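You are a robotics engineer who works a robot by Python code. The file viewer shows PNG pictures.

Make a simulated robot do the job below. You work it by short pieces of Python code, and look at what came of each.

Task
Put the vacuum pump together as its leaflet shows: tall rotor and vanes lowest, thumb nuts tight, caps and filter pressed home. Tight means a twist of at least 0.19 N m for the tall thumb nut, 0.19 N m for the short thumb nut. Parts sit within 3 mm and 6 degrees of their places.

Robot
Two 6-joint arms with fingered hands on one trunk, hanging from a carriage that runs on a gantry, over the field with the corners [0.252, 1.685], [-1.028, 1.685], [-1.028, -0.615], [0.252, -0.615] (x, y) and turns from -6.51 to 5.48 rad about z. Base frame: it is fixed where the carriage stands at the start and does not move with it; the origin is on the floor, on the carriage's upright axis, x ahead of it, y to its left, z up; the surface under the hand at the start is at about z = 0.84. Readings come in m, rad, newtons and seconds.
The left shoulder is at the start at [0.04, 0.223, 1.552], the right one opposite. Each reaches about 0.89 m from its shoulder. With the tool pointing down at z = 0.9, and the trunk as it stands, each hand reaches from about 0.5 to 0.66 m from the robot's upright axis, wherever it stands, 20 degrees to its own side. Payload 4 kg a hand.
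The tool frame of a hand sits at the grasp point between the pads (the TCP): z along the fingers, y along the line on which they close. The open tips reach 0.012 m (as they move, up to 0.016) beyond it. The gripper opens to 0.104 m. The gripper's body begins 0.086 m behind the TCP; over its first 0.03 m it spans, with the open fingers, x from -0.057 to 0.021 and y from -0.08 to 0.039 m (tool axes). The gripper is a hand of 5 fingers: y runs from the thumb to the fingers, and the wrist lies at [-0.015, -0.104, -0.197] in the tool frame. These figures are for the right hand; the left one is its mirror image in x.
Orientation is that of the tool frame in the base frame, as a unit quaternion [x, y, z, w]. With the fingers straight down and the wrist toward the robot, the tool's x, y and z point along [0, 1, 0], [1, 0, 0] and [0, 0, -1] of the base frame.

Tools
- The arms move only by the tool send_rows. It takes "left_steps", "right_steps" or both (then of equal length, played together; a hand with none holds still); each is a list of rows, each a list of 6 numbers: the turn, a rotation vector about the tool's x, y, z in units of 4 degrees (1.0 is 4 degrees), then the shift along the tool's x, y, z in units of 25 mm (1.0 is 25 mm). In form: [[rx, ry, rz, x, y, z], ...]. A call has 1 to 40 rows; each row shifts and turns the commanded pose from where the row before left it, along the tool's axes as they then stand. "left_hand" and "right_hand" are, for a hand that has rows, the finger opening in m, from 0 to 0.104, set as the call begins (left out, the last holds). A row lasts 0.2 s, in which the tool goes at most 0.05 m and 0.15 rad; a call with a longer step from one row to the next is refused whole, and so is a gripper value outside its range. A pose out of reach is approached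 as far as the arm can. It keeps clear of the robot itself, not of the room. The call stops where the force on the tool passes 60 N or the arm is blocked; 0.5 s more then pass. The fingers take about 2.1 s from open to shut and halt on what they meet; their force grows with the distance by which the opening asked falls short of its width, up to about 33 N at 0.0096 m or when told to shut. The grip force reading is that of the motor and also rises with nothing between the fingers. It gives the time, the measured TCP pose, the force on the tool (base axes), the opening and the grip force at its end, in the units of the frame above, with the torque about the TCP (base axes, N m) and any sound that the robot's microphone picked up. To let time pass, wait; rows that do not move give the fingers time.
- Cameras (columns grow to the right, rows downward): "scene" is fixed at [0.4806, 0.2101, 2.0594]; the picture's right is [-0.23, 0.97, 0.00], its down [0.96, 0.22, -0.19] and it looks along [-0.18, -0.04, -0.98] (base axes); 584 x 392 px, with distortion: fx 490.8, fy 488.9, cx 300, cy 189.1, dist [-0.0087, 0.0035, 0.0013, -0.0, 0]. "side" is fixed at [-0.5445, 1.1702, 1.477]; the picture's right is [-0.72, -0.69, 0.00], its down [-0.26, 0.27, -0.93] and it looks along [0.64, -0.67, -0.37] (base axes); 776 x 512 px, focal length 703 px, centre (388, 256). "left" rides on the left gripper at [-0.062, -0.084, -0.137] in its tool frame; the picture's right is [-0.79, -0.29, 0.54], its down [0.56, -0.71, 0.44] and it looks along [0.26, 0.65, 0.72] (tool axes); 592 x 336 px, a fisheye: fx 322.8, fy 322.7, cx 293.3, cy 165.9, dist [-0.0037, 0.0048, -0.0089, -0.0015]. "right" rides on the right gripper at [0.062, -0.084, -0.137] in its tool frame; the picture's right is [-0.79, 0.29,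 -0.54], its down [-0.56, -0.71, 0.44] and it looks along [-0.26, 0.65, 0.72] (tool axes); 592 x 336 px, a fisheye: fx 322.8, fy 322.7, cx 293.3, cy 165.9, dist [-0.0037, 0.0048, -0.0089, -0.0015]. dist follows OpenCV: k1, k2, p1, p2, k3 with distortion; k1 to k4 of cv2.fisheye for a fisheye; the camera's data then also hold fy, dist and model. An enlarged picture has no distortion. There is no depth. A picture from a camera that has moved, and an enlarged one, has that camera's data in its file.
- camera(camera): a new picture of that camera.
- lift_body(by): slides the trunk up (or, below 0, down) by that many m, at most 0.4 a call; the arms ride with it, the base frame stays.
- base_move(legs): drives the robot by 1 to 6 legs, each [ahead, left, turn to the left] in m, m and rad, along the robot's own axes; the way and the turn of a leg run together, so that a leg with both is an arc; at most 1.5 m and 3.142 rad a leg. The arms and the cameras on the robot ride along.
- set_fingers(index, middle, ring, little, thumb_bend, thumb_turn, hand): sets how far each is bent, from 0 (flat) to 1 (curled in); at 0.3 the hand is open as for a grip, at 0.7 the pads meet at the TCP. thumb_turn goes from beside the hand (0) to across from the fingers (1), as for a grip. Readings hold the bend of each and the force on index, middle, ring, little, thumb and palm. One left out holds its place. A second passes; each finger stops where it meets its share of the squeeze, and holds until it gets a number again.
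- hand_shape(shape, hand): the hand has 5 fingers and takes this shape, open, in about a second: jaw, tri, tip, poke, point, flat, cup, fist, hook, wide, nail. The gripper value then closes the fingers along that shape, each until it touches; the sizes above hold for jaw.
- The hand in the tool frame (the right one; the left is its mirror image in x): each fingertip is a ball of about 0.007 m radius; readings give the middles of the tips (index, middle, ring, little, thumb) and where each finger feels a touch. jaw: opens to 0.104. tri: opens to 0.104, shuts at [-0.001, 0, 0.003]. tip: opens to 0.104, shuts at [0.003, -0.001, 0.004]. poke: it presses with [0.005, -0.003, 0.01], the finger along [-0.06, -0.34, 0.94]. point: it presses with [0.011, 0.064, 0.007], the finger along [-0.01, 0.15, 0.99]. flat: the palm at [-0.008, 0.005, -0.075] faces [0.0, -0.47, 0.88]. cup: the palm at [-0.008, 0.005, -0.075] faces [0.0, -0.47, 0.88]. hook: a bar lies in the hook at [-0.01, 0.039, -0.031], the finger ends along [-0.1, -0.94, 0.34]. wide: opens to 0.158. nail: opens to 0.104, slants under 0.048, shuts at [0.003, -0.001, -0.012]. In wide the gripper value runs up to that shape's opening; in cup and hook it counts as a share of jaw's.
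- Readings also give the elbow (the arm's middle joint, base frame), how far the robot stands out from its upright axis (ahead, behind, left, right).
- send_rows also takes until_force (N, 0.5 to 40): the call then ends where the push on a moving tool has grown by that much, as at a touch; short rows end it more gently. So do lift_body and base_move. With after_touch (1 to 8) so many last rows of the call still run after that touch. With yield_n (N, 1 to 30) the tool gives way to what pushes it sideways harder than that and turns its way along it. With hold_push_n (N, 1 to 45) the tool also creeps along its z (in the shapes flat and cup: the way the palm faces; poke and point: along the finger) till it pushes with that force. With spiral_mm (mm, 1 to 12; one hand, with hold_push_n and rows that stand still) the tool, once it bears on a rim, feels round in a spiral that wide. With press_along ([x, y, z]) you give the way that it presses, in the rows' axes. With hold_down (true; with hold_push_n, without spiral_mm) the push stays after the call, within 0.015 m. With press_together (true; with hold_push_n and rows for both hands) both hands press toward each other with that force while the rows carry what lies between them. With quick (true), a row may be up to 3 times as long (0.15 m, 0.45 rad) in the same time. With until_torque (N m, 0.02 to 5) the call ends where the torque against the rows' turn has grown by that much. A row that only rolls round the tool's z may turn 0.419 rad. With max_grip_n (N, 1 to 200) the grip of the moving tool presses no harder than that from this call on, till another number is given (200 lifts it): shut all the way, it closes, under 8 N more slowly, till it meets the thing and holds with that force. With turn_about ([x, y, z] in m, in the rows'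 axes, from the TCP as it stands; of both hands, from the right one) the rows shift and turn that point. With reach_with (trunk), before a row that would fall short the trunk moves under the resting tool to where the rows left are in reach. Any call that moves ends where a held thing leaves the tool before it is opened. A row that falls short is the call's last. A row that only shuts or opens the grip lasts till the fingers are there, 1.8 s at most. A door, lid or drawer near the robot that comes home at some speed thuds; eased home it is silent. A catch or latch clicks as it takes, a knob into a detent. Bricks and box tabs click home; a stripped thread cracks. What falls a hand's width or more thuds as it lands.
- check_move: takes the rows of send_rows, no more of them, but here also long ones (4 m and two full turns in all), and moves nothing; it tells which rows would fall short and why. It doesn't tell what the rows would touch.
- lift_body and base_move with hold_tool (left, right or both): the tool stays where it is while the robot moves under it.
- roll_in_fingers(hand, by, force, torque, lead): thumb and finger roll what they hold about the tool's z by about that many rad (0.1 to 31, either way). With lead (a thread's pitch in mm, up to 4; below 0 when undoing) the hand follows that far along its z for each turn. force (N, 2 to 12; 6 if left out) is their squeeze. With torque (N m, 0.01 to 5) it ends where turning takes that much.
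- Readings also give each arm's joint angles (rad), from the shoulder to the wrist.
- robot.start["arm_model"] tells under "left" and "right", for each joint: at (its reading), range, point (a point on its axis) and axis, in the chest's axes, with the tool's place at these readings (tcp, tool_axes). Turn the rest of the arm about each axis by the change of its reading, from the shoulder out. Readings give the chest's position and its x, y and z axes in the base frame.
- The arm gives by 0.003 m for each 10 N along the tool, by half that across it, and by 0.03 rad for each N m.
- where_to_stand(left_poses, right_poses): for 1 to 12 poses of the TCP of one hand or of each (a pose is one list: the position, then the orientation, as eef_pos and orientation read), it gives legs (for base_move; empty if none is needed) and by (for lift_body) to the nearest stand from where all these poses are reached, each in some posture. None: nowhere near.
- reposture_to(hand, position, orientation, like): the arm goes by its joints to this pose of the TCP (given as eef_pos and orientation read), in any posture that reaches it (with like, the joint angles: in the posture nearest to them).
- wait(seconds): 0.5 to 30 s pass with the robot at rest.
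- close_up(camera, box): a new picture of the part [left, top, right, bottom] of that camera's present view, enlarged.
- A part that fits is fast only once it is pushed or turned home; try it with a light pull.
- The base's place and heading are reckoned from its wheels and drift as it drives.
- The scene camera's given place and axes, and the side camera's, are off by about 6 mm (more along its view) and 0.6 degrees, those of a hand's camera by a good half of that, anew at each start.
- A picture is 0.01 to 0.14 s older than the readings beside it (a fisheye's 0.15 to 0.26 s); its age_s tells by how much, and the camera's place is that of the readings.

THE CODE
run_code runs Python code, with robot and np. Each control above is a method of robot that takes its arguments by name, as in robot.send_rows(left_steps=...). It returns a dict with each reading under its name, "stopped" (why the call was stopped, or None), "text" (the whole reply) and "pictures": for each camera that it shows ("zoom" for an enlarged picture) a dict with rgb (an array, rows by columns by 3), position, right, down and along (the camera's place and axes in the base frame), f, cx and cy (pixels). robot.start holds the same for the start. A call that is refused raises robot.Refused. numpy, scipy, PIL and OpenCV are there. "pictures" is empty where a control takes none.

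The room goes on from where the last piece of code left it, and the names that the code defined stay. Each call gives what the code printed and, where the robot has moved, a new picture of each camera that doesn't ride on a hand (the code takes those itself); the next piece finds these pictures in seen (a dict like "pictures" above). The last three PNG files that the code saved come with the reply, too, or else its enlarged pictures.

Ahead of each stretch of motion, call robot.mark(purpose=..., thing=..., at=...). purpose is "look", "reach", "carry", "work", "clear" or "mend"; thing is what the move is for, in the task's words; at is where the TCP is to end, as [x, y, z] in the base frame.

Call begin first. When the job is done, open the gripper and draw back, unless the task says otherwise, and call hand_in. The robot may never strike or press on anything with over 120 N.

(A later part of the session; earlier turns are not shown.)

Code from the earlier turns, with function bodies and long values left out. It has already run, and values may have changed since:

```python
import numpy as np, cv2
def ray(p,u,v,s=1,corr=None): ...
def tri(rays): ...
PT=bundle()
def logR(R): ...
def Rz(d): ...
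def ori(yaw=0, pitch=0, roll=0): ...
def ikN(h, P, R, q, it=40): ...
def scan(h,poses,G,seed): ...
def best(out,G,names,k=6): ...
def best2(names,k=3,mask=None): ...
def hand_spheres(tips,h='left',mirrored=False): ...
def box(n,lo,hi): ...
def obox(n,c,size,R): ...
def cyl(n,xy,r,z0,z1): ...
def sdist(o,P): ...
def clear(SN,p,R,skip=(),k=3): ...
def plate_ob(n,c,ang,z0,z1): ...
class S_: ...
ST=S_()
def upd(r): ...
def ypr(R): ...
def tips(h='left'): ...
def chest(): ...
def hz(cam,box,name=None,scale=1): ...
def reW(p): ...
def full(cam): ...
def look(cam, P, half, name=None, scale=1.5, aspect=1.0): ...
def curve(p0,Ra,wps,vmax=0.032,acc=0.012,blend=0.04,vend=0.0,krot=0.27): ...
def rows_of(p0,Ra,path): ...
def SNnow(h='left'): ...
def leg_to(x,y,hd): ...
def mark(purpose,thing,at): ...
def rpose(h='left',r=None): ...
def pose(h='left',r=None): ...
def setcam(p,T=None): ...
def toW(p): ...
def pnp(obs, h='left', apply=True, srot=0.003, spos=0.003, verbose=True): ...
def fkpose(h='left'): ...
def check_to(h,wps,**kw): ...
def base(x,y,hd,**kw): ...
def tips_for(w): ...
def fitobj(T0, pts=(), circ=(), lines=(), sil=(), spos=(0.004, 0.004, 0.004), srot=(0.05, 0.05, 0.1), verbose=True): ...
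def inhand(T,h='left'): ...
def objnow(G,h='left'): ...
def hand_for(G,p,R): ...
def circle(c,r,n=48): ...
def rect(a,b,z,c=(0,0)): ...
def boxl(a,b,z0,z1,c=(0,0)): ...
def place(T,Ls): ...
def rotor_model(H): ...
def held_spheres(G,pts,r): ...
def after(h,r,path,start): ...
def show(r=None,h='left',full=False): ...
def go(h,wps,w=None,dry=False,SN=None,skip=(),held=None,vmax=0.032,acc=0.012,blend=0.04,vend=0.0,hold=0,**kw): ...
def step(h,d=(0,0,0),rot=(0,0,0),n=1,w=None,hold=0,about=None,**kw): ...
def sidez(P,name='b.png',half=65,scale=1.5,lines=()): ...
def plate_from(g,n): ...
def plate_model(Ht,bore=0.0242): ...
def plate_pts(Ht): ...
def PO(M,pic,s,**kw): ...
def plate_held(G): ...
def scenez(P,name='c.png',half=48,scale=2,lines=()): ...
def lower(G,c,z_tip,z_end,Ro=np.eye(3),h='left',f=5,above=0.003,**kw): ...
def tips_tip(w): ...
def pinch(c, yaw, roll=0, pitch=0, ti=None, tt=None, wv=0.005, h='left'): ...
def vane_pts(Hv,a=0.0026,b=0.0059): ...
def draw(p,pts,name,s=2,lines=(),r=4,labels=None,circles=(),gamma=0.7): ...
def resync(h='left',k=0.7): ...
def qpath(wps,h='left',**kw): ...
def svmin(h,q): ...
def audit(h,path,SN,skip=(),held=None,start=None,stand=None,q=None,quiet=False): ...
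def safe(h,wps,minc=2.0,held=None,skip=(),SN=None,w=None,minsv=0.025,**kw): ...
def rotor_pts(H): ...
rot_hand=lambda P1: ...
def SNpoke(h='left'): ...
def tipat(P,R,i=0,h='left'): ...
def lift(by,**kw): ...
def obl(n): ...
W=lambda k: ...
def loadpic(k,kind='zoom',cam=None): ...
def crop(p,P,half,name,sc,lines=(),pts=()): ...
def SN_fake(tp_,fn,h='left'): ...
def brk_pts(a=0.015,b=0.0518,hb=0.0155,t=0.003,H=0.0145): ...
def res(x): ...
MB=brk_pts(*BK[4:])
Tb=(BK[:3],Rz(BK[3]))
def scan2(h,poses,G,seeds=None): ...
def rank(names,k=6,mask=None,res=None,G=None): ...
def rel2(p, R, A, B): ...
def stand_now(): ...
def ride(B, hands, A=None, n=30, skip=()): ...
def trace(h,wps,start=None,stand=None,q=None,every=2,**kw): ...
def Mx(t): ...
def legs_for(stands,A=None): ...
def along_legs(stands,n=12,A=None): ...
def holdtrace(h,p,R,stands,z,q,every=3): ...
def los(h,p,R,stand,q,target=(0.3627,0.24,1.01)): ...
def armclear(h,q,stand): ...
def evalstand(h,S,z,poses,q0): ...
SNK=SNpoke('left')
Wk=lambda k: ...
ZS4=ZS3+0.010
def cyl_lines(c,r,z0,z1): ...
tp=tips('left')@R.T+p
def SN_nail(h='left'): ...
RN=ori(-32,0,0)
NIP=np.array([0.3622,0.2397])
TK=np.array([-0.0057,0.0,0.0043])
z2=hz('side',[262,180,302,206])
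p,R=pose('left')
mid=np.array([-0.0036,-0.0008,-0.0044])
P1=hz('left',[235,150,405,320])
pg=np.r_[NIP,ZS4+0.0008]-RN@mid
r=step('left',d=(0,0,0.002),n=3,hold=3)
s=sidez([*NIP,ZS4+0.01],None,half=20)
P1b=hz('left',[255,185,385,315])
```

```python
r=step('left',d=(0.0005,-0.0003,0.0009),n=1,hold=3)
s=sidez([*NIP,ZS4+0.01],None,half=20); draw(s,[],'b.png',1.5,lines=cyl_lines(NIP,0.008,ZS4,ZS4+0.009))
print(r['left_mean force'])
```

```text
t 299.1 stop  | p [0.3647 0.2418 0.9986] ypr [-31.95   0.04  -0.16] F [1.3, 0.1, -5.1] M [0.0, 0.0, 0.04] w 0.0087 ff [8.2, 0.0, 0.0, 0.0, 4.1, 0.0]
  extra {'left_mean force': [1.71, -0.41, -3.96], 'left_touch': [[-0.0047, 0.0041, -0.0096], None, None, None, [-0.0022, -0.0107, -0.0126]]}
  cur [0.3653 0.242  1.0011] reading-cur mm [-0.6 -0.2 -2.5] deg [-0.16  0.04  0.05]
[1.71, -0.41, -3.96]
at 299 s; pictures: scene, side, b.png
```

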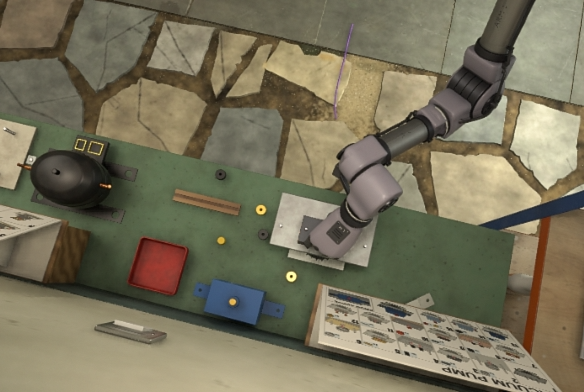

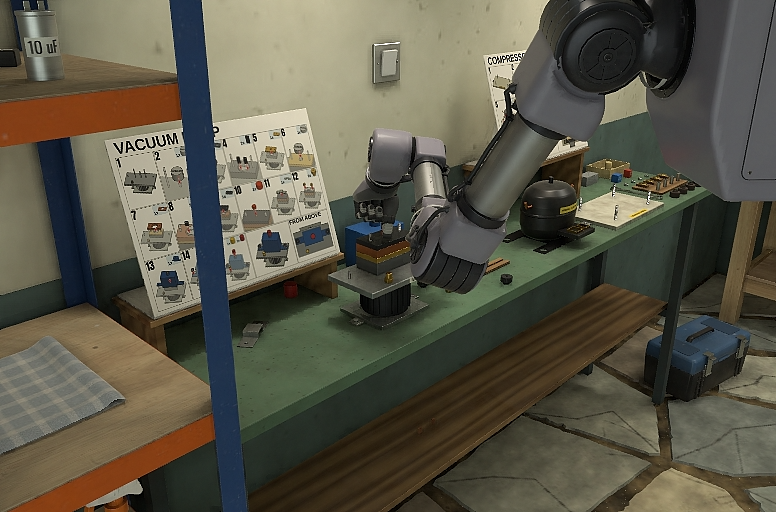

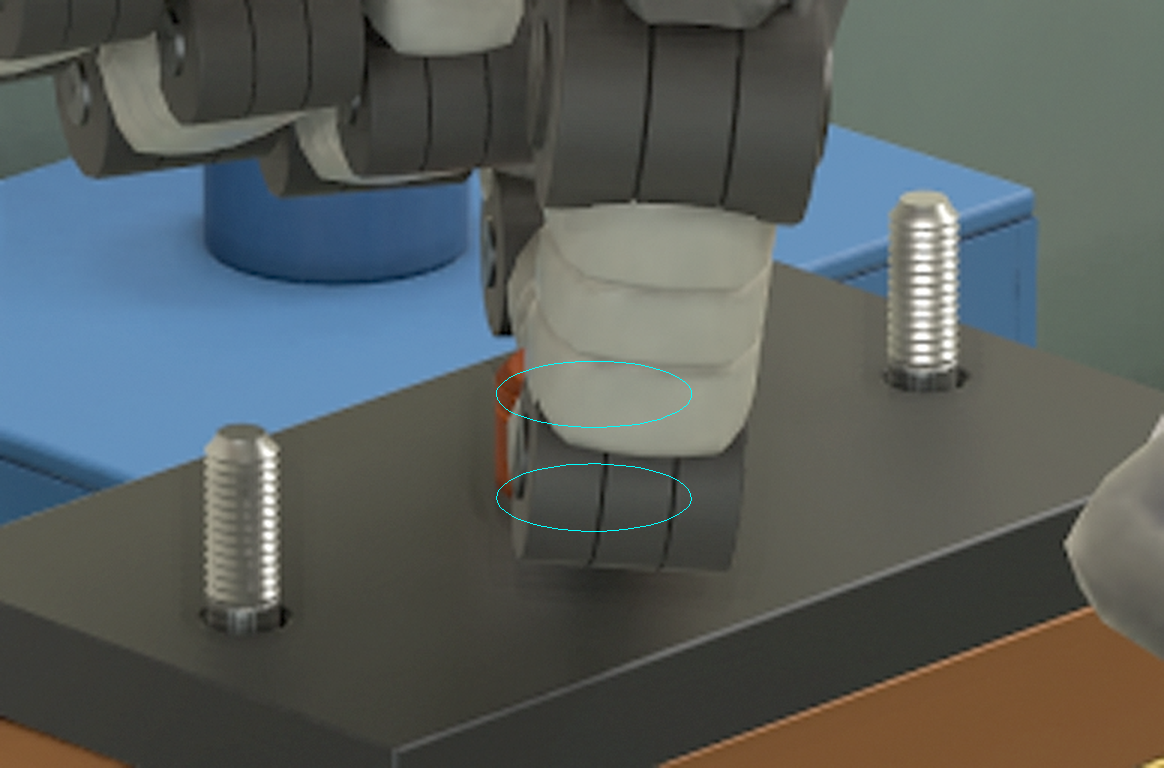

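```python
mark('clear','valve cap',pose('left')[0]+[0,0,0.04])
r=step('left',d=(-0.0003,0.0001,-0.0012),w=0.028,max_grip_n=200,hold=2)
cyl('vcap',NIP,0.008,ZS4,ZS4+0.0108)
hb=Tb[0]+Tb[1]@np.array(MB['hL']); print(hb)
obox('brk',Tb[0]+[0,0,0.0012],[0.0294,0.1034,0.0026],Tb[1]); obox('brkhat',Tb[0]+[0,0,0.0072],[0.0294,0.0316,0.0144],Tb[1])
db=np.array([-0.92,0.39,0]); db/=np.linalg.norm(db)
A=stand_now(); zc=chest()[0][2]
for yw,pi_ in ((10,28),(10,33),(0,30),(20,30)):
    R=ori(yw,pi_,0); p=hb+[0,0,0.0058]-R@TK
    o,cl=evalstand('left',A,zc,dict(B1=(p,R),B2=(p+db*0.085,R)),np.array([0.0,0.5,1.5,-0.4,-1.0,1.3]))
    print(yw,pi_,clear(SNK,p,R,skip=['brk','table']),clear(SNK,p+[0,0,0.01],R,skip=['brk','table'],k=1),o,cl)
SNtri=hand_spheres(np.array([[-0.008,0.029,0.004],[0.0097,0.029,0.004],[0.0269,-0.0076,-0.0548],[0.0415,-0.0093,-0.0614],[-0.0006,-0.031,0.003]]),'left')
for yw in (36,50,60,70):
    R=ori(yw,0,0); p=np.array([0.40,0.538,0.856]); o,cl=evalstand('left',A,zc,dict(g=(p,R),h=(p+[-0.02,-0.05,0.14],R)),np.array([0.0,0.5,1.5,-0.4,-1.0,1.3])); print(yw,clear(SNtri,p,R,skip=['brk','table','brkhat']),o,cl)
```

```text
t 300.2 stop  | p [0.3647 0.2417 0.9987] ypr [-31.95   0.2   -0.11] F [-0.5, 0.0, -0.3] M [-0.01, -0.04, 0.01] w 0.0268 ff [0.0, 0.0, 0.0, 0.0, 0.0, 0.0]
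  extra {'left_mean force': [-0.12, -0.08, -1.0]}
  cur [0.365  0.2421 0.9999] reading-cur mm [-0.3 -0.4 -1.2] deg [-0.2  -0.11  0.05]
[0.4439 0.5258 0.8435]
10 28 [(15.3, 'shelf', 'm0'), (17.1, 'brkhat', 'i2'), (24.1, 'leaflet', 'm0')] [(10.7, 'shelf', 'm0')] {'B1': np.float64(0.62), 'B2': np.float64(0.93)} (77.8, 'rack', 'arm', 'B2')
10 33 [(17.4, 'brkhat', 'i2'), (20.2, 'shelf', 'm0'), (30.4, 'leaflet', 'm0')] [(15.5, 'shelf', 'm0')] {'B1': np.float64(0.68), 'B2': np.float64(0.98)} (70.9, 'table', 'arm', 'B1')
0 30 [(15.3, 'shelf', 'm0'), (17.7, 'brkhat', 'i2'), (24.7, 'leaflet', 'm0')] [(10.2, 'shelf', 'm0')] {'B1': np.float64(0.46), 'B2': np.float64(0.71)} (49.6, 'rack', 'arm', 'B2')
20 30 [(16.8, 'brkhat', 'i2'), (19.8, 'shelf', 'm0'), (27.8, 'leaflet', 'i0')] [(15.0, 'shelf', 'm0')] {'B1': np.float64(0.87), 'B2': np.float64(1.23)} (81.1, 'table', 'arm', 'B1')
36 [(22.8, 'shelf', 'i0'), (28.0, 'leaflet', 'i0'), (78.0, 'plate', 'cam')] {'g': 1.5, 'h': np.float64(1.41)} (63.4, 'rack', 'arm', 'h')
50 [(26.0, 'shelf', 'i0'), (30.6, 'leaflet', 'i0'), (73.7, 'plate', 'cam')] {'g': np.float64(1.46), 'h': np.float64(1.15)} (91.0, 'rack', 'arm', 'h')
60 [(29.5, 'shelf', 'i0'), (33.4, 'leaflet', 'i0'), (73.8, 'plate', 'cam')] {'g': np.float64(1.29), 'h': np.float64(0.84)} (101.7, 'sstudL', 'arm', 'g')
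70 [(33.7, 'leaflet', 'cam'), (33.7, 'shelf', 'i0'), (79.2, 'plate', 'cam')] {'g': np.float64(1.08), 'h': np.float64(0.57)} (92.2, 'sstudL', 'arm', 'g')
at 300 s; pictures: scene, side
```

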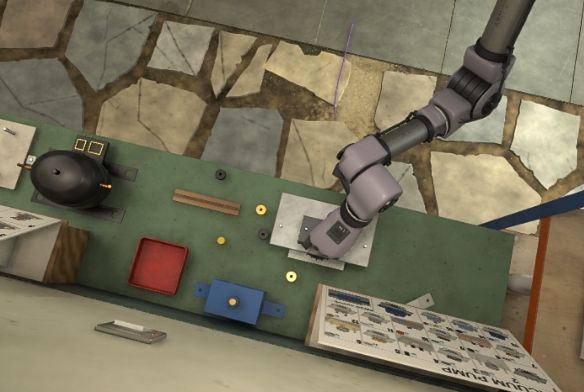

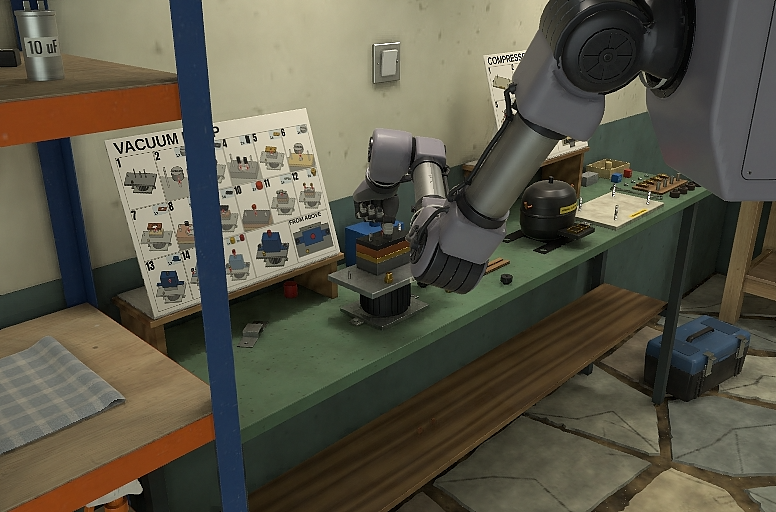

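```python
resync('left',0.7)
RB_=ori(16,28,0); pB_=hb+[0,0,0.0058]-RB_@TK
p0,R0_=pose('left')
wps=[(p0+[0,0,0.045],R0_),([0.36,0.37,1.045],ori(-12,8,0)),([0.365,0.50,0.99],ori(5,18,0)),(pB_+[-0.035,0.0,0.035],RB_)]
mark('reach','bracket',pB_)
SNn=SN_nail()
o=audit('left',curve(p0,R0_,wps,blend=[0.025,0.06,0.06]),SNK,skip=['stack','vcap','shaft','studL','studR'])
r=safe('left',wps,SN=SNn,blend=[0.025,0.06,0.06],skip=['stack','vcap','shaft'],minc=5)
r=upd(robot.hand_shape(shape='poke',hand='left'))
r=safe('left',[(pB_+[-0.004,0,0.012],RB_),(pB_+[0,0,0.008],RB_)],SN=SNK,vmax=0.014,acc=0.006,hold=2,minc=4); print(tips('left')[0])
def brk_model(a=0.0147,b=0.0517,hb=0.0158,t=0.0026,H=0.0144): return boxl(a,hb,0,H)+[rect(a,b,t),rect(a,b,0)]+[circle([0,s_*0.04,t],0.0039) for s_ in(1,-1)]
BL_=brk_model(); p,R=pose('left')
P1=hz('left',[235,150,405,320]); draw(P1,[p+R@TK],'a.png',1.5,lines=place(Tb,BL_))
s=sidez(hb+[0,0,0.005],None,half=33); draw(s,[p+R@TK],'b.png',1.5,lines=place(Tb,BL_))
```

```text
rows 18 ik err 0.0000 margin 0.57 dq 0.15 sv 0.061@10 clear [(36.9, 'table', 'iT', 17), (37.5, 'brk', 'iT', 17), (40.3, 'shelf', 'm1', 17), (43.7, 'leaflet', 'm1', 17)] arm (41.1, 'rack', 'arm')
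rows 18 ik err 0.0000 margin 0.57 dq 0.15 sv 0.061@10 clear [(17.6, 'studR', 'i2', 0), (18.9, 'studL', 'th', 0), (24.5, 'shelf', 'i1', 17), (26.6, 'leaflet', 'i1', 17)] arm (41.1, 'rack', 'arm')
t 304.2 stop  | p [0.4044 0.5285 0.8872] ypr [16.18 27.69 -0.05] F [0.0, -0.8, -0.1] M [-0.01, 0.02, 0.0] w 0.0284 ff [0.0, 0.0, 0.0, 0.0, 0.0, 0.0]
  cur [0.4054 0.5308 0.8881] reading-cur mm [-1.  -2.3 -0.9] deg [-0.13  0.29  0.15]
rows 6 ik err 0.0000 margin 0.74 dq 0.09 sv 0.051@5 clear [(7.0, 'brk', 'iT', 5), (9.9, 'table', 'iT', 5), (13.0, 'shelf', 'm0', 5), (17.7, 'brkhat', 'iT', 5)] arm (95.7, 'table', 'arm')
t 307.6 stop  | p [0.4386 0.5273 0.8587] ypr [16.08 27.67 -0.03] F [-0.3, 1.1, 0.4] M [-0.03, -0.03, 0.05] w 0.0 ff [0.0, 0.0, 0.1, 0.0, 0.0, 0.0]
  extra {'left_mean force': [-0.34, -0.29, 0.04]}
  cur [0.4404 0.5308 0.8611] reading-cur mm [-1.8 -3.5 -2.4] deg [-0.11  0.31  0.07]
[-0.0048  0.0005  0.0028]
at 308 s; pictures: scene, side, a.png, b.png
```

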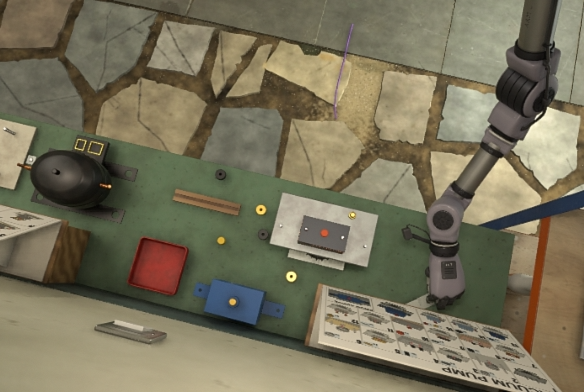

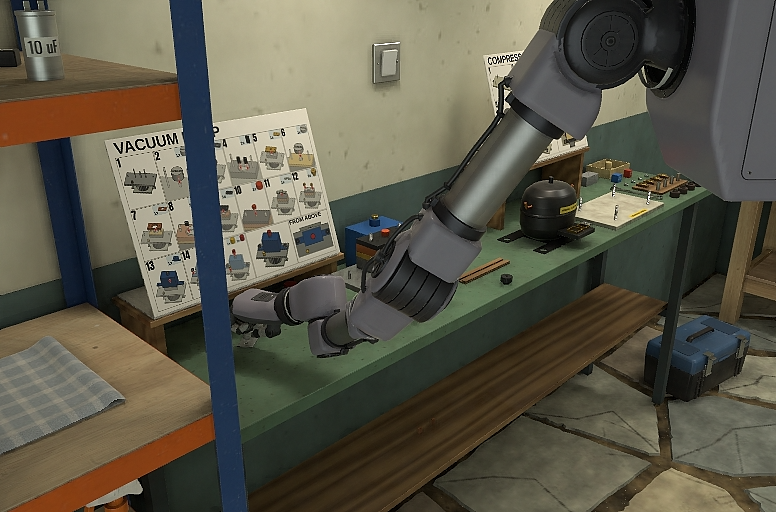

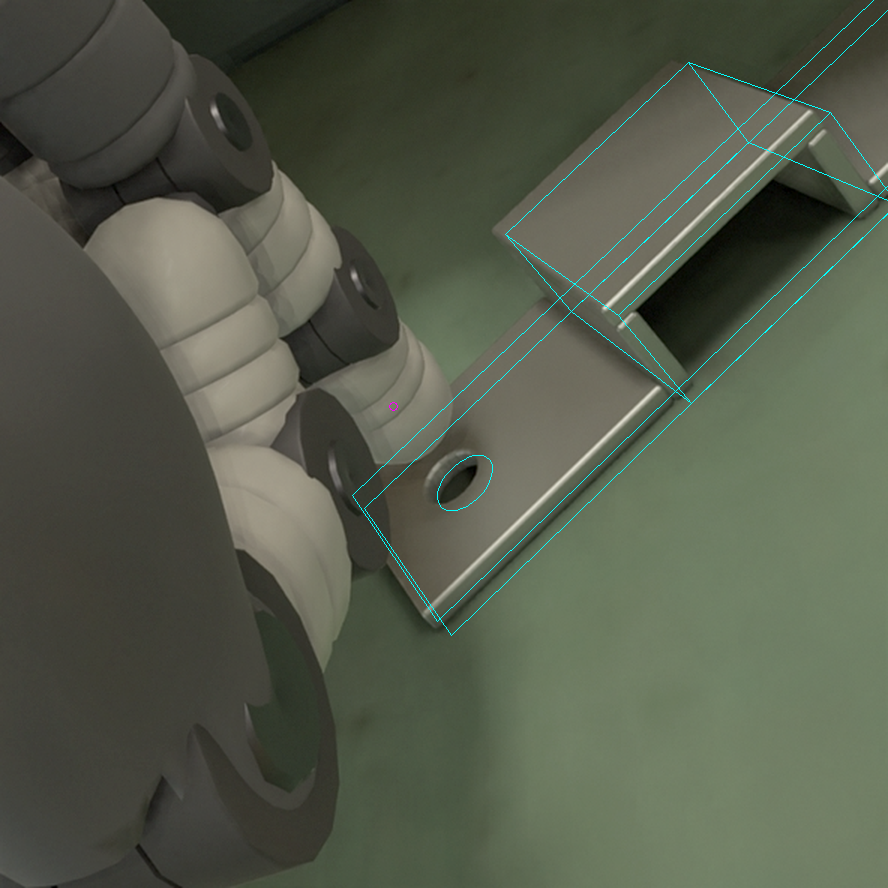

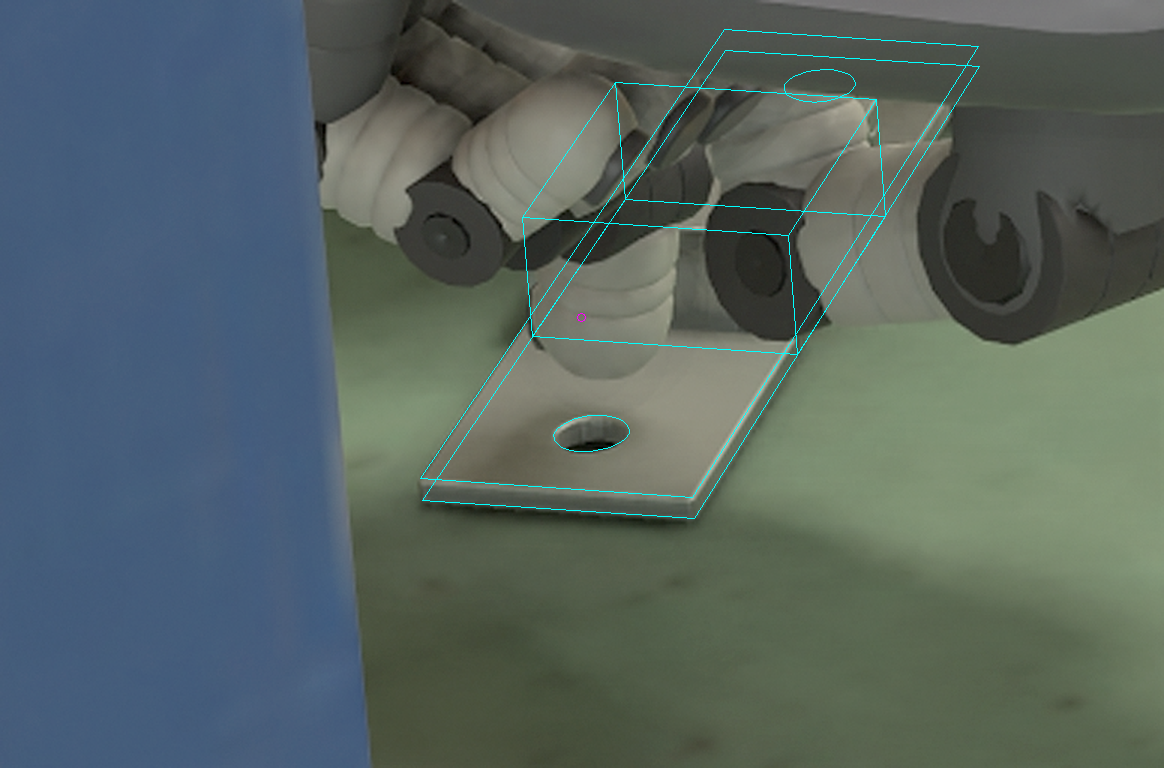

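```python
Wb=lambda k: tuple(Tb[0]+Tb[1]@np.array(MB[k]))
ST.cur['left']=(pose('left')[0]+[0,0,-0.001],pose('left')[1])
T=pnp([(P1,1.5,{Wb('hL'):(452,478),Wb('FL'):(424,614),Wb('HFL'):(606,312),Wb('HFR'):(813,112),Wb('HBL'):(492,231)})],spos=np.array([0.003,0.003,0.002]),srot=0.002,verbose=False)
cf,e=tri([ray(s,605,316,1.5),ray(P1,393,407,1.5)]); p,R=pose('left'); print(cf,e,p+R@TK, T[0]-rpose('left')[0])
TK2=R.T@(cf-p); pB_=hb+[0,0,0.0058]-RB_@TK2
st=pose('left'); path=[(pB_+[0,0,0.005],RB_),(pB_+[0,0,0.002],RB_)]+[(pB_+[0,0,0.002-0.0012*k],RB_) for k in range(1,5)]
r=upd(robot.send_rows(left_steps=rows_of(*st,path),until_force=3)); after('left',r,path,st)
p,R=pose('left')
mark('work','bracket',p+db*0.085)
r=go('left',[(p+db*0.085,R)],vmax=0.012,acc=0.003,hold_push_n=3,press_along=[float(x) for x in R.T@np.array([0,0,-1.])],hold=1)
P1=hz('left',[225,130,431,336]); draw(P1,[],'a.png',1.5)
c=scenez([0.40,0.538,0.85],None,half=40); draw(c,[],'c.png',2)
```

```text
[0.4424 0.5239 0.8572] [np.float64(0.07), np.float64(0.07)] [0.4427 0.5241 0.857 ] [0.0006 0.0017 0.0021]
t 309.5 stop stopped in row 6 (left hand): the force on the tool changed by as much as was asked; the commanded pose now lies on the row's line, as far along as th | p [0.4416 0.5314 0.8529] ypr [16.05 27.67 -0.18] F [-0.7, 0.1, 0.7] M [-0.02, -0.01, -0.03] w 0.0 ff [1.1, 0.0, 0.0, 0.0, 0.0, 0.0]
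  extra {'left_touch': [[-0.0048, -0.0003, 0.0084], None, None, None, None]}
  cur [0.4407 0.5309 0.8529] reading-cur mm [0.9 0.5 0. ] deg [-0.25  0.27 -0.04]
t 312.0 stop  | p [0.3636 0.5639 0.8515] ypr [16.01 27.85 -0.03] F [0.7, 0.0, 3.6] M [-0.01, -0.02, 0.0] w 0.0 ff [3.2, 0.0, 0.0, 0.1, 0.1, 0.1]
  extra {'left_touch': [[-0.0048, -0.0035, 0.0077], None, None, None, None]}
  cur [0.3624 0.5641 0.8529] reading-cur mm [ 1.2 -0.2 -1.4] deg [-0.07  0.14 -0.01]
at 312 s; pictures: scene, side, a.png, c.png
```

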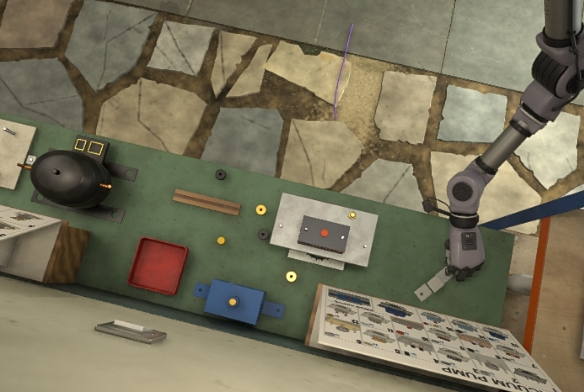

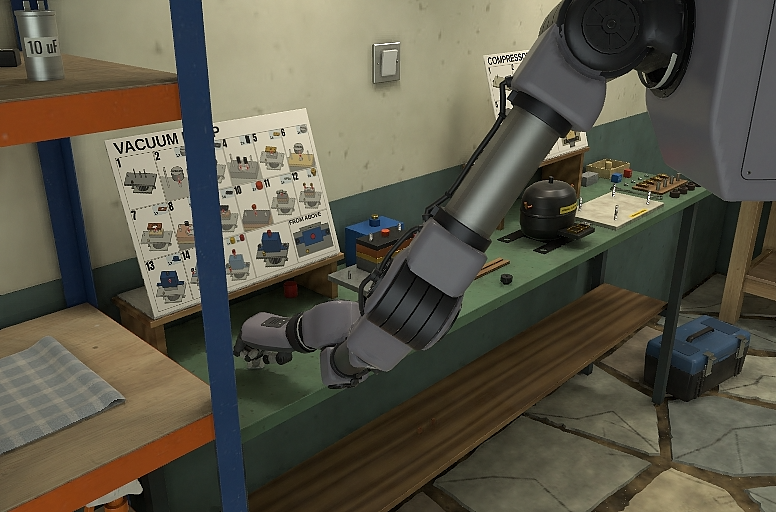

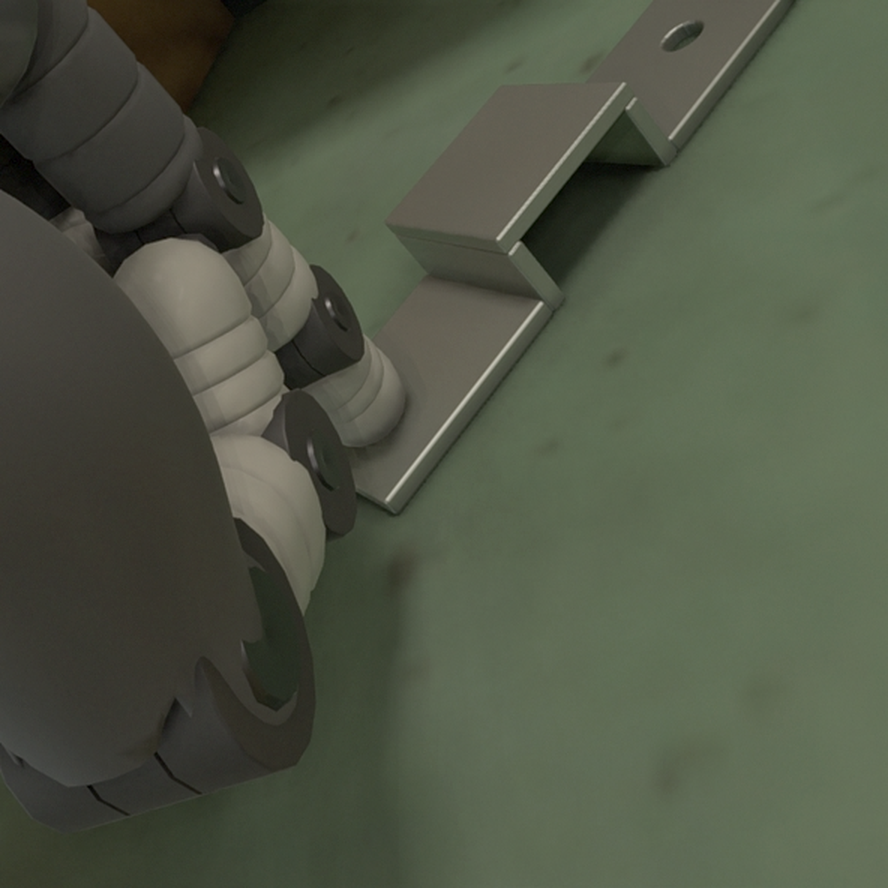

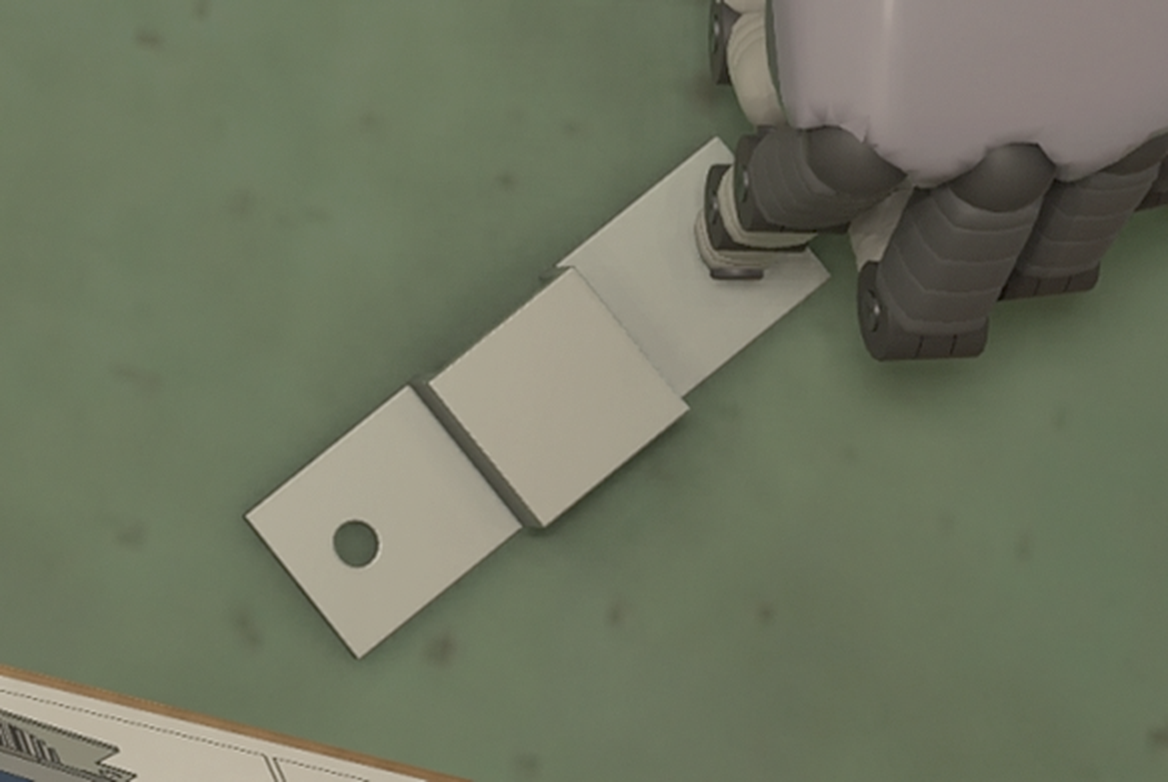

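```python
Tb=fitobj((np.array([0.398,0.535,0.8409]),Rz(52)),pts=PO(MB,c,2,FL=(717,137),BL=(830,274),FR=(245,516),BR=(359,658),hR=(356,543),HFR=(430,383),HBR=(543,526),HBL=(690,407),HFL=(573,266)),spos=(0.01,0.01,0.0002),srot=(0.002,0.002,0.2))
ywb=np.degrees(logR(Tb[1]))[2]
obox('brk',Tb[0]+[0,0,0.0012],[0.0294,0.1034,0.0026],Tb[1]); obox('brkhat',Tb[0]+[0,0,0.0072],[0.0294,0.0316,0.0144],Tb[1])
Rg=ori(ywb,1.4,0); pg=Tb[0]+[0,0,0.0124]-Rg@np.array([0.0005,-0.0005,0.0036])
resync('left',0.8); p0,R0_=pose('left')
mark('reach','bracket',pg)
r=safe('left',[(p0+[0,0,0.02],R0_),(pg+[0,0,0.032],Rg)],SN=SNK,skip=['brk'],blend=0.016,minc=4)
r=upd(robot.hand_shape(shape='tri',hand='left'))
r=go('left',[(pg+[0,0,0.014],Rg)],w=0.044,vmax=0.004,acc=0.004,hold=2); show(r,'left',True)
P1=hz('left',[200,90,450,336]); p,R=pose('left'); tp=tips('left')@R.T+p
draw(P1,[tp[0],tp[1],tp[4]],'a.png',1.5,lines=place(Tb,BL_))
s=sidez(Tb[0]+[0,0,0.015],None,half=45); draw(s,[tp[0],tp[1],tp[4]],'b.png',1.5,lines=place(Tb,BL_))
```

```text
fit p [0.4013 0.5333 0.8409] rot deg [-0.    0.01 51.06] sd [0.08 0.1  0.2 ] [0.11 0.11 0.11] res [0.4 0.3 0.2 0.2 0.1 0.3 0.1 0.3 0.2]
rows 10 ik err 0.0000 margin 0.73 dq 0.16 sv 0.069@0 clear [(2.8, 'table', 'iT', 0), (14.2, 'brkhat', 'iT', 4), (33.6, 'shelf', 'i0', 9), (34.1, 'leaflet', 'i0', 9)] arm (88.6, 'rack', 'arm')
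Traceback (most recent call last):
  File "code170", line 7, in <module>
    r=safe('left',[(p0+[0,0,0.02],R0_),(pg+[0,0,0.032],Rg)],SN=SNK,skip=['brk'],blend=0.016,minc=4)
RuntimeError: not moved: (2.8, 'table', 'iT', 0) every row is in reach
at 312 s; pictures: scene, side
```

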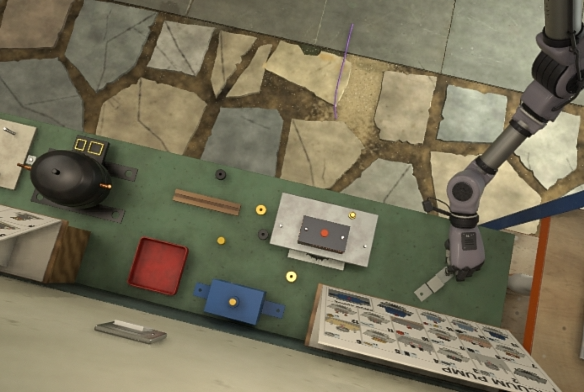

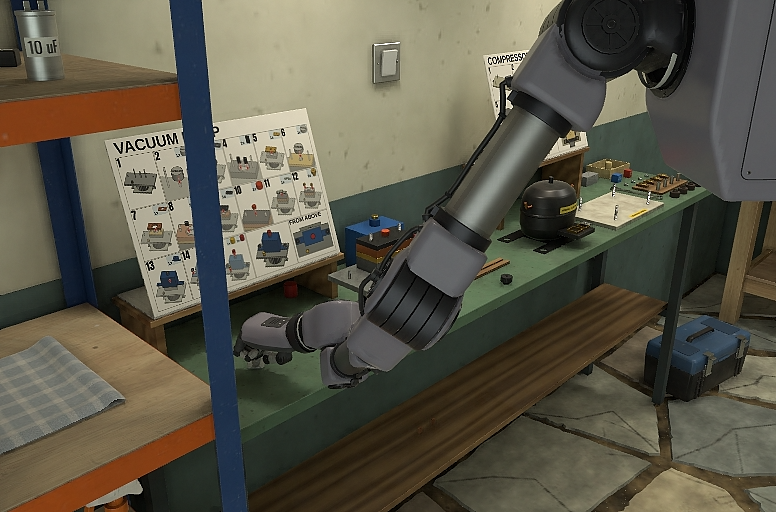

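```python
mark('reach','bracket',pg)
r=safe('left',[(p0+[0,0,0.02],R0_),(pg+[0,0,0.032],Rg)],SN=SNK,skip=['brk'],blend=0.016,minc=2)
r=upd(robot.hand_shape(shape='tri',hand='left'))
r=go('left',[(pg+[0,0,0.014],Rg)],w=0.044,vmax=0.004,acc=0.004,hold=2); show(r,'left',True)
P1=hz('left',[200,90,450,336]); p,R=pose('left'); tp=tips('left')@R.T+p
draw(P1,[tp[0],tp[1],tp[4]],'a.png',1.5,lines=place(Tb,BL_))
s=sidez(Tb[0]+[0,0,0.015],None,half=45); draw(s,[tp[0],tp[1],tp[4]],'b.png',1.5,lines=place(Tb,BL_))
```

```text
rows 10 ik err 0.0000 margin 0.73 dq 0.16 sv 0.069@0 clear [(2.8, 'table', 'iT', 0), (14.2, 'brkhat', 'iT', 4), (33.6, 'shelf', 'i0', 9), (34.1, 'leaflet', 'i0', 9)] arm (88.6, 'rack', 'arm')
t 314.4 stop  | p [0.4019 0.5335 0.8877] ypr [51.21  1.23 -0.05] F [0.3, -0.4, 0.1] M [0.01, 0.01, -0.03] w 0.0 ff [0.0, 0.0, 0.0, 0.0, 0.0, 0.0]
  cur [0.402  0.5333 0.8889] reading-cur mm [-0.1  0.2 -1.2] deg [-0.16  0.06  0.15]
t 317.1 stop  | p [0.4025 0.5339 0.8695] ypr [50.95  1.3   0.1 ] F [0.2, -0.5, 0.6] M [0.01, -0.01, -0.02] w 0.0424 ff [0.1, 0.1, 0.0, 0.0, 0.1, 0.0]
  extra {'left_mean force': [0.0, -0.26, 0.07]}
  cur [0.402  0.5333 0.8709] reading-cur mm [ 0.5  0.6 -1.4] deg [-0.01  0.14 -0.1 ]
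t 317.1 stop  | p [0.4025 0.5339 0.8695] ypr [50.95  1.3   0.1 ] F [0.2, -0.5, 0.6] M [0.01, -0.01, -0.02] w 0.0424 ff [0.1, 0.1, 0.0, 0.0, 0.1, 0.0]
  tips [[-0.0082, 0.0288, 0.0045], [0.0108, 0.0282, 0.0034], [0.0247, -0.0084, -0.0548], [0.0419, -0.0097, -0.0619], [-0.0004, -0.0297, 0.003]] bend [0.53, 0.54, 0.95, 0.97, 0.54, 1.0] q [0.161, 0.571, 0.0, 1.031, -0.113, -1.215, 1.597] chest [-0.3422, 0.3234, 1.4186]
  extra {'left_mean force': [0.0, -0.26, 0.07]}
at 317 s; pictures: scene, side, a.png, b.png
```

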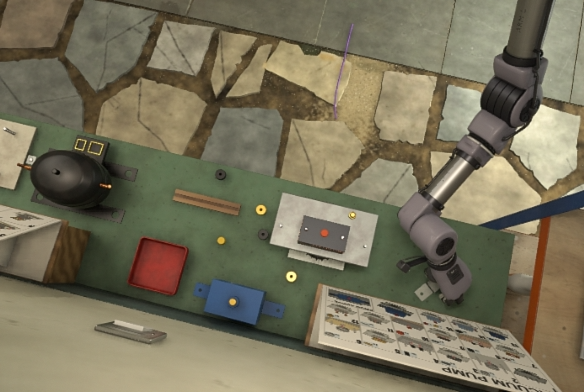

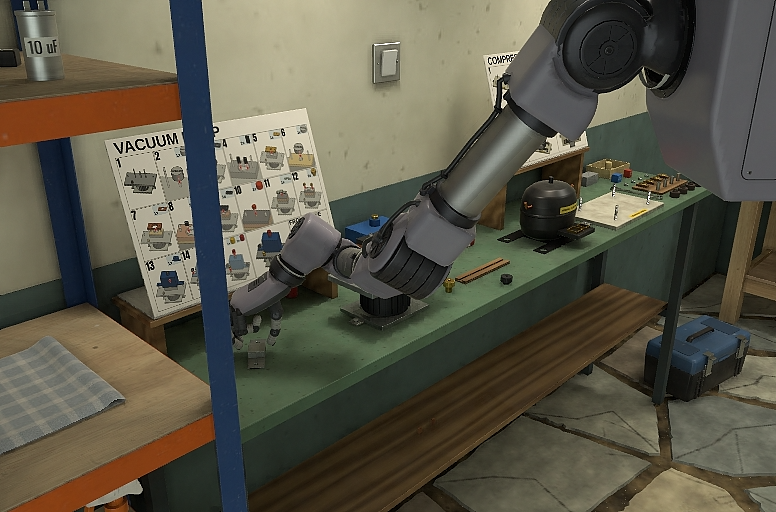

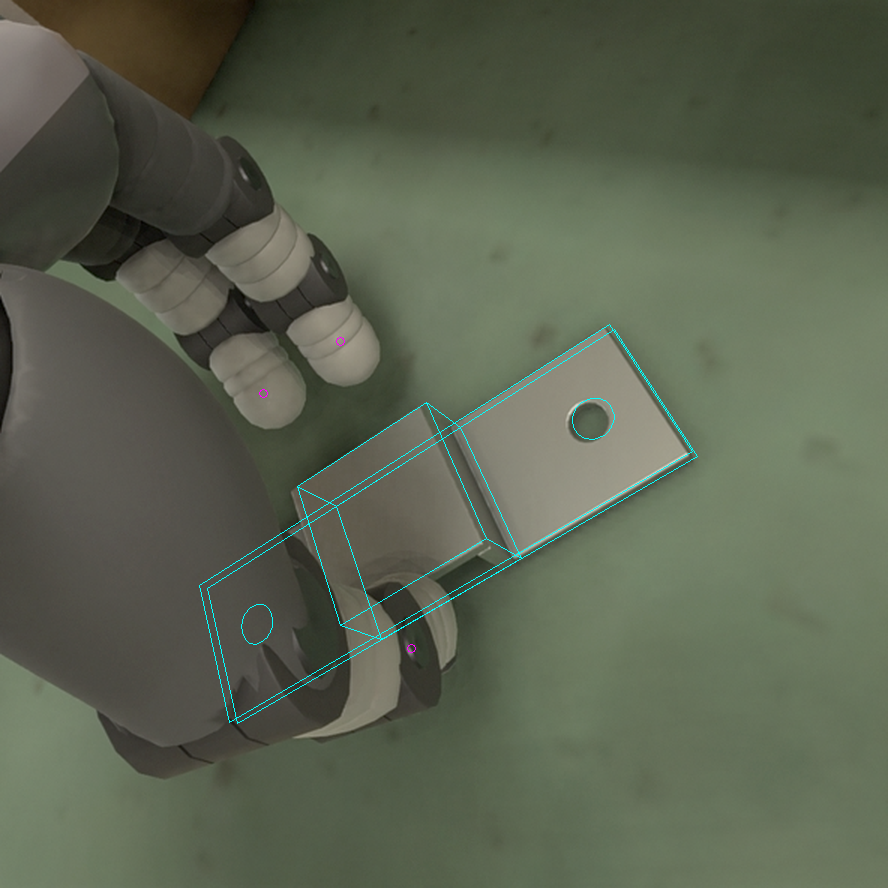

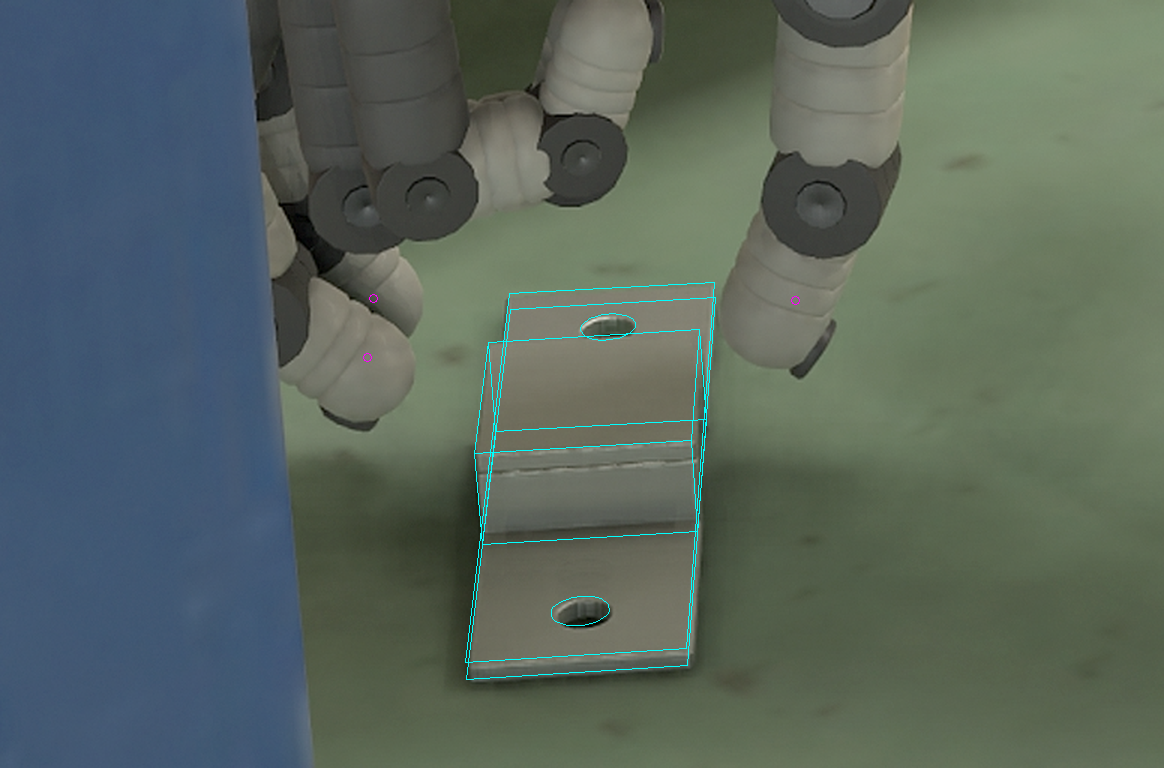

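```python
ST.cur['left']=(pose('left')[0]+[0,0,-0.0016],pose('left')[1])
T=pnp([(P1,1.5,{Wb('hR'):(589,421),Wb('BR'):(609,328),Wb('FR'):(690,452),Wb('HBR'):(424,404),Wb('HBL'):(291,491),Wb('HFR'):(486,540)})],spos=np.array([0.003,0.003,0.0004]),srot=0.002,verbose=False); print(T[0]-rpose('left')[0])
r=go('left',[(pg,Rg)],vmax=0.006,acc=0.005,until_force=4)
r=step('left',w=0.015,max_grip_n=8,hold=4); show(r,'left',True)
P1=hz('left',[200,90,450,336]); draw(P1,[],'a.png',1.5,lines=place(Tb,BL_))
s=sidez(Tb[0]+[0,0,0.015],None,half=45); draw(s,[],'b.png',1.5,lines=place(Tb,BL_))
```

```text
[ 0.0003 -0.     -0.0001]
t 318.4 stop  | p [0.4021 0.5331 0.8571] ypr [50.95  1.27  0.21] F [0.0, -0.2, -0.6] M [-0.04, 0.01, -0.03] w 0.0426 ff [0.0, 0.0, 0.1, 0.0, 0.0, 0.0]
  cur [0.402  0.5333 0.8569] reading-cur mm [ 0.1 -0.2  0.2] deg [ 0.02  0.24 -0.1 ]
t 320.2 stop  | p [0.4017 0.5332 0.8567] ypr [50.95  1.27  0.21] F [-0.4, -0.4, 0.5] M [-0.01, -0.01, 0.04] w 0.0265 ff [4.2, 3.4, 0.0, 0.0, 7.6, 0.0]
  extra {'left_mean force': [0.04, 0.18, 0.11], 'left_touch': [[-0.007, 0.015, 0.004], [0.0098, 0.014, 0.0036], None, None, [-0.0009, -0.0154, 0.0026]]}
  cur [0.402  0.5333 0.8569] reading-cur mm [-0.3 -0.1 -0.2] deg [ 0.02  0.24 -0.1 ]
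t 320.2 stop  | p [0.4017 0.5332 0.8567] ypr [50.95  1.27  0.21] F [-0.4, -0.4, 0.5] M [-0.01, -0.01, 0.04] w 0.0265 ff [4.2, 3.4, 0.0, 0.0, 7.6, 0.0]
  tips [[-0.0075, 0.0182, 0.0036], [0.0103, 0.0207, 0.0041], [0.0283, -0.0072, -0.0625], [0.0418, -0.0086, -0.0676], [-0.0001, -0.0208, 0.0033]] bend [0.61, 0.61, 1.0, 1.0, 0.59, 1.0] q [0.18, 0.552, 0.0, 0.972, -0.138, -1.173, 1.604] chest [-0.3423, 0.3234, 1.4186]
  extra {'left_mean force': [0.04, 0.18, 0.11], 'left_touch': [[-0.007, 0.015, 0.004], [0.0098, 0.014, 0.0036], None, None, [-0.0009, -0.0154, 0.0026]]}
at 320 s; pictures: scene, side, a.png, b.png
```

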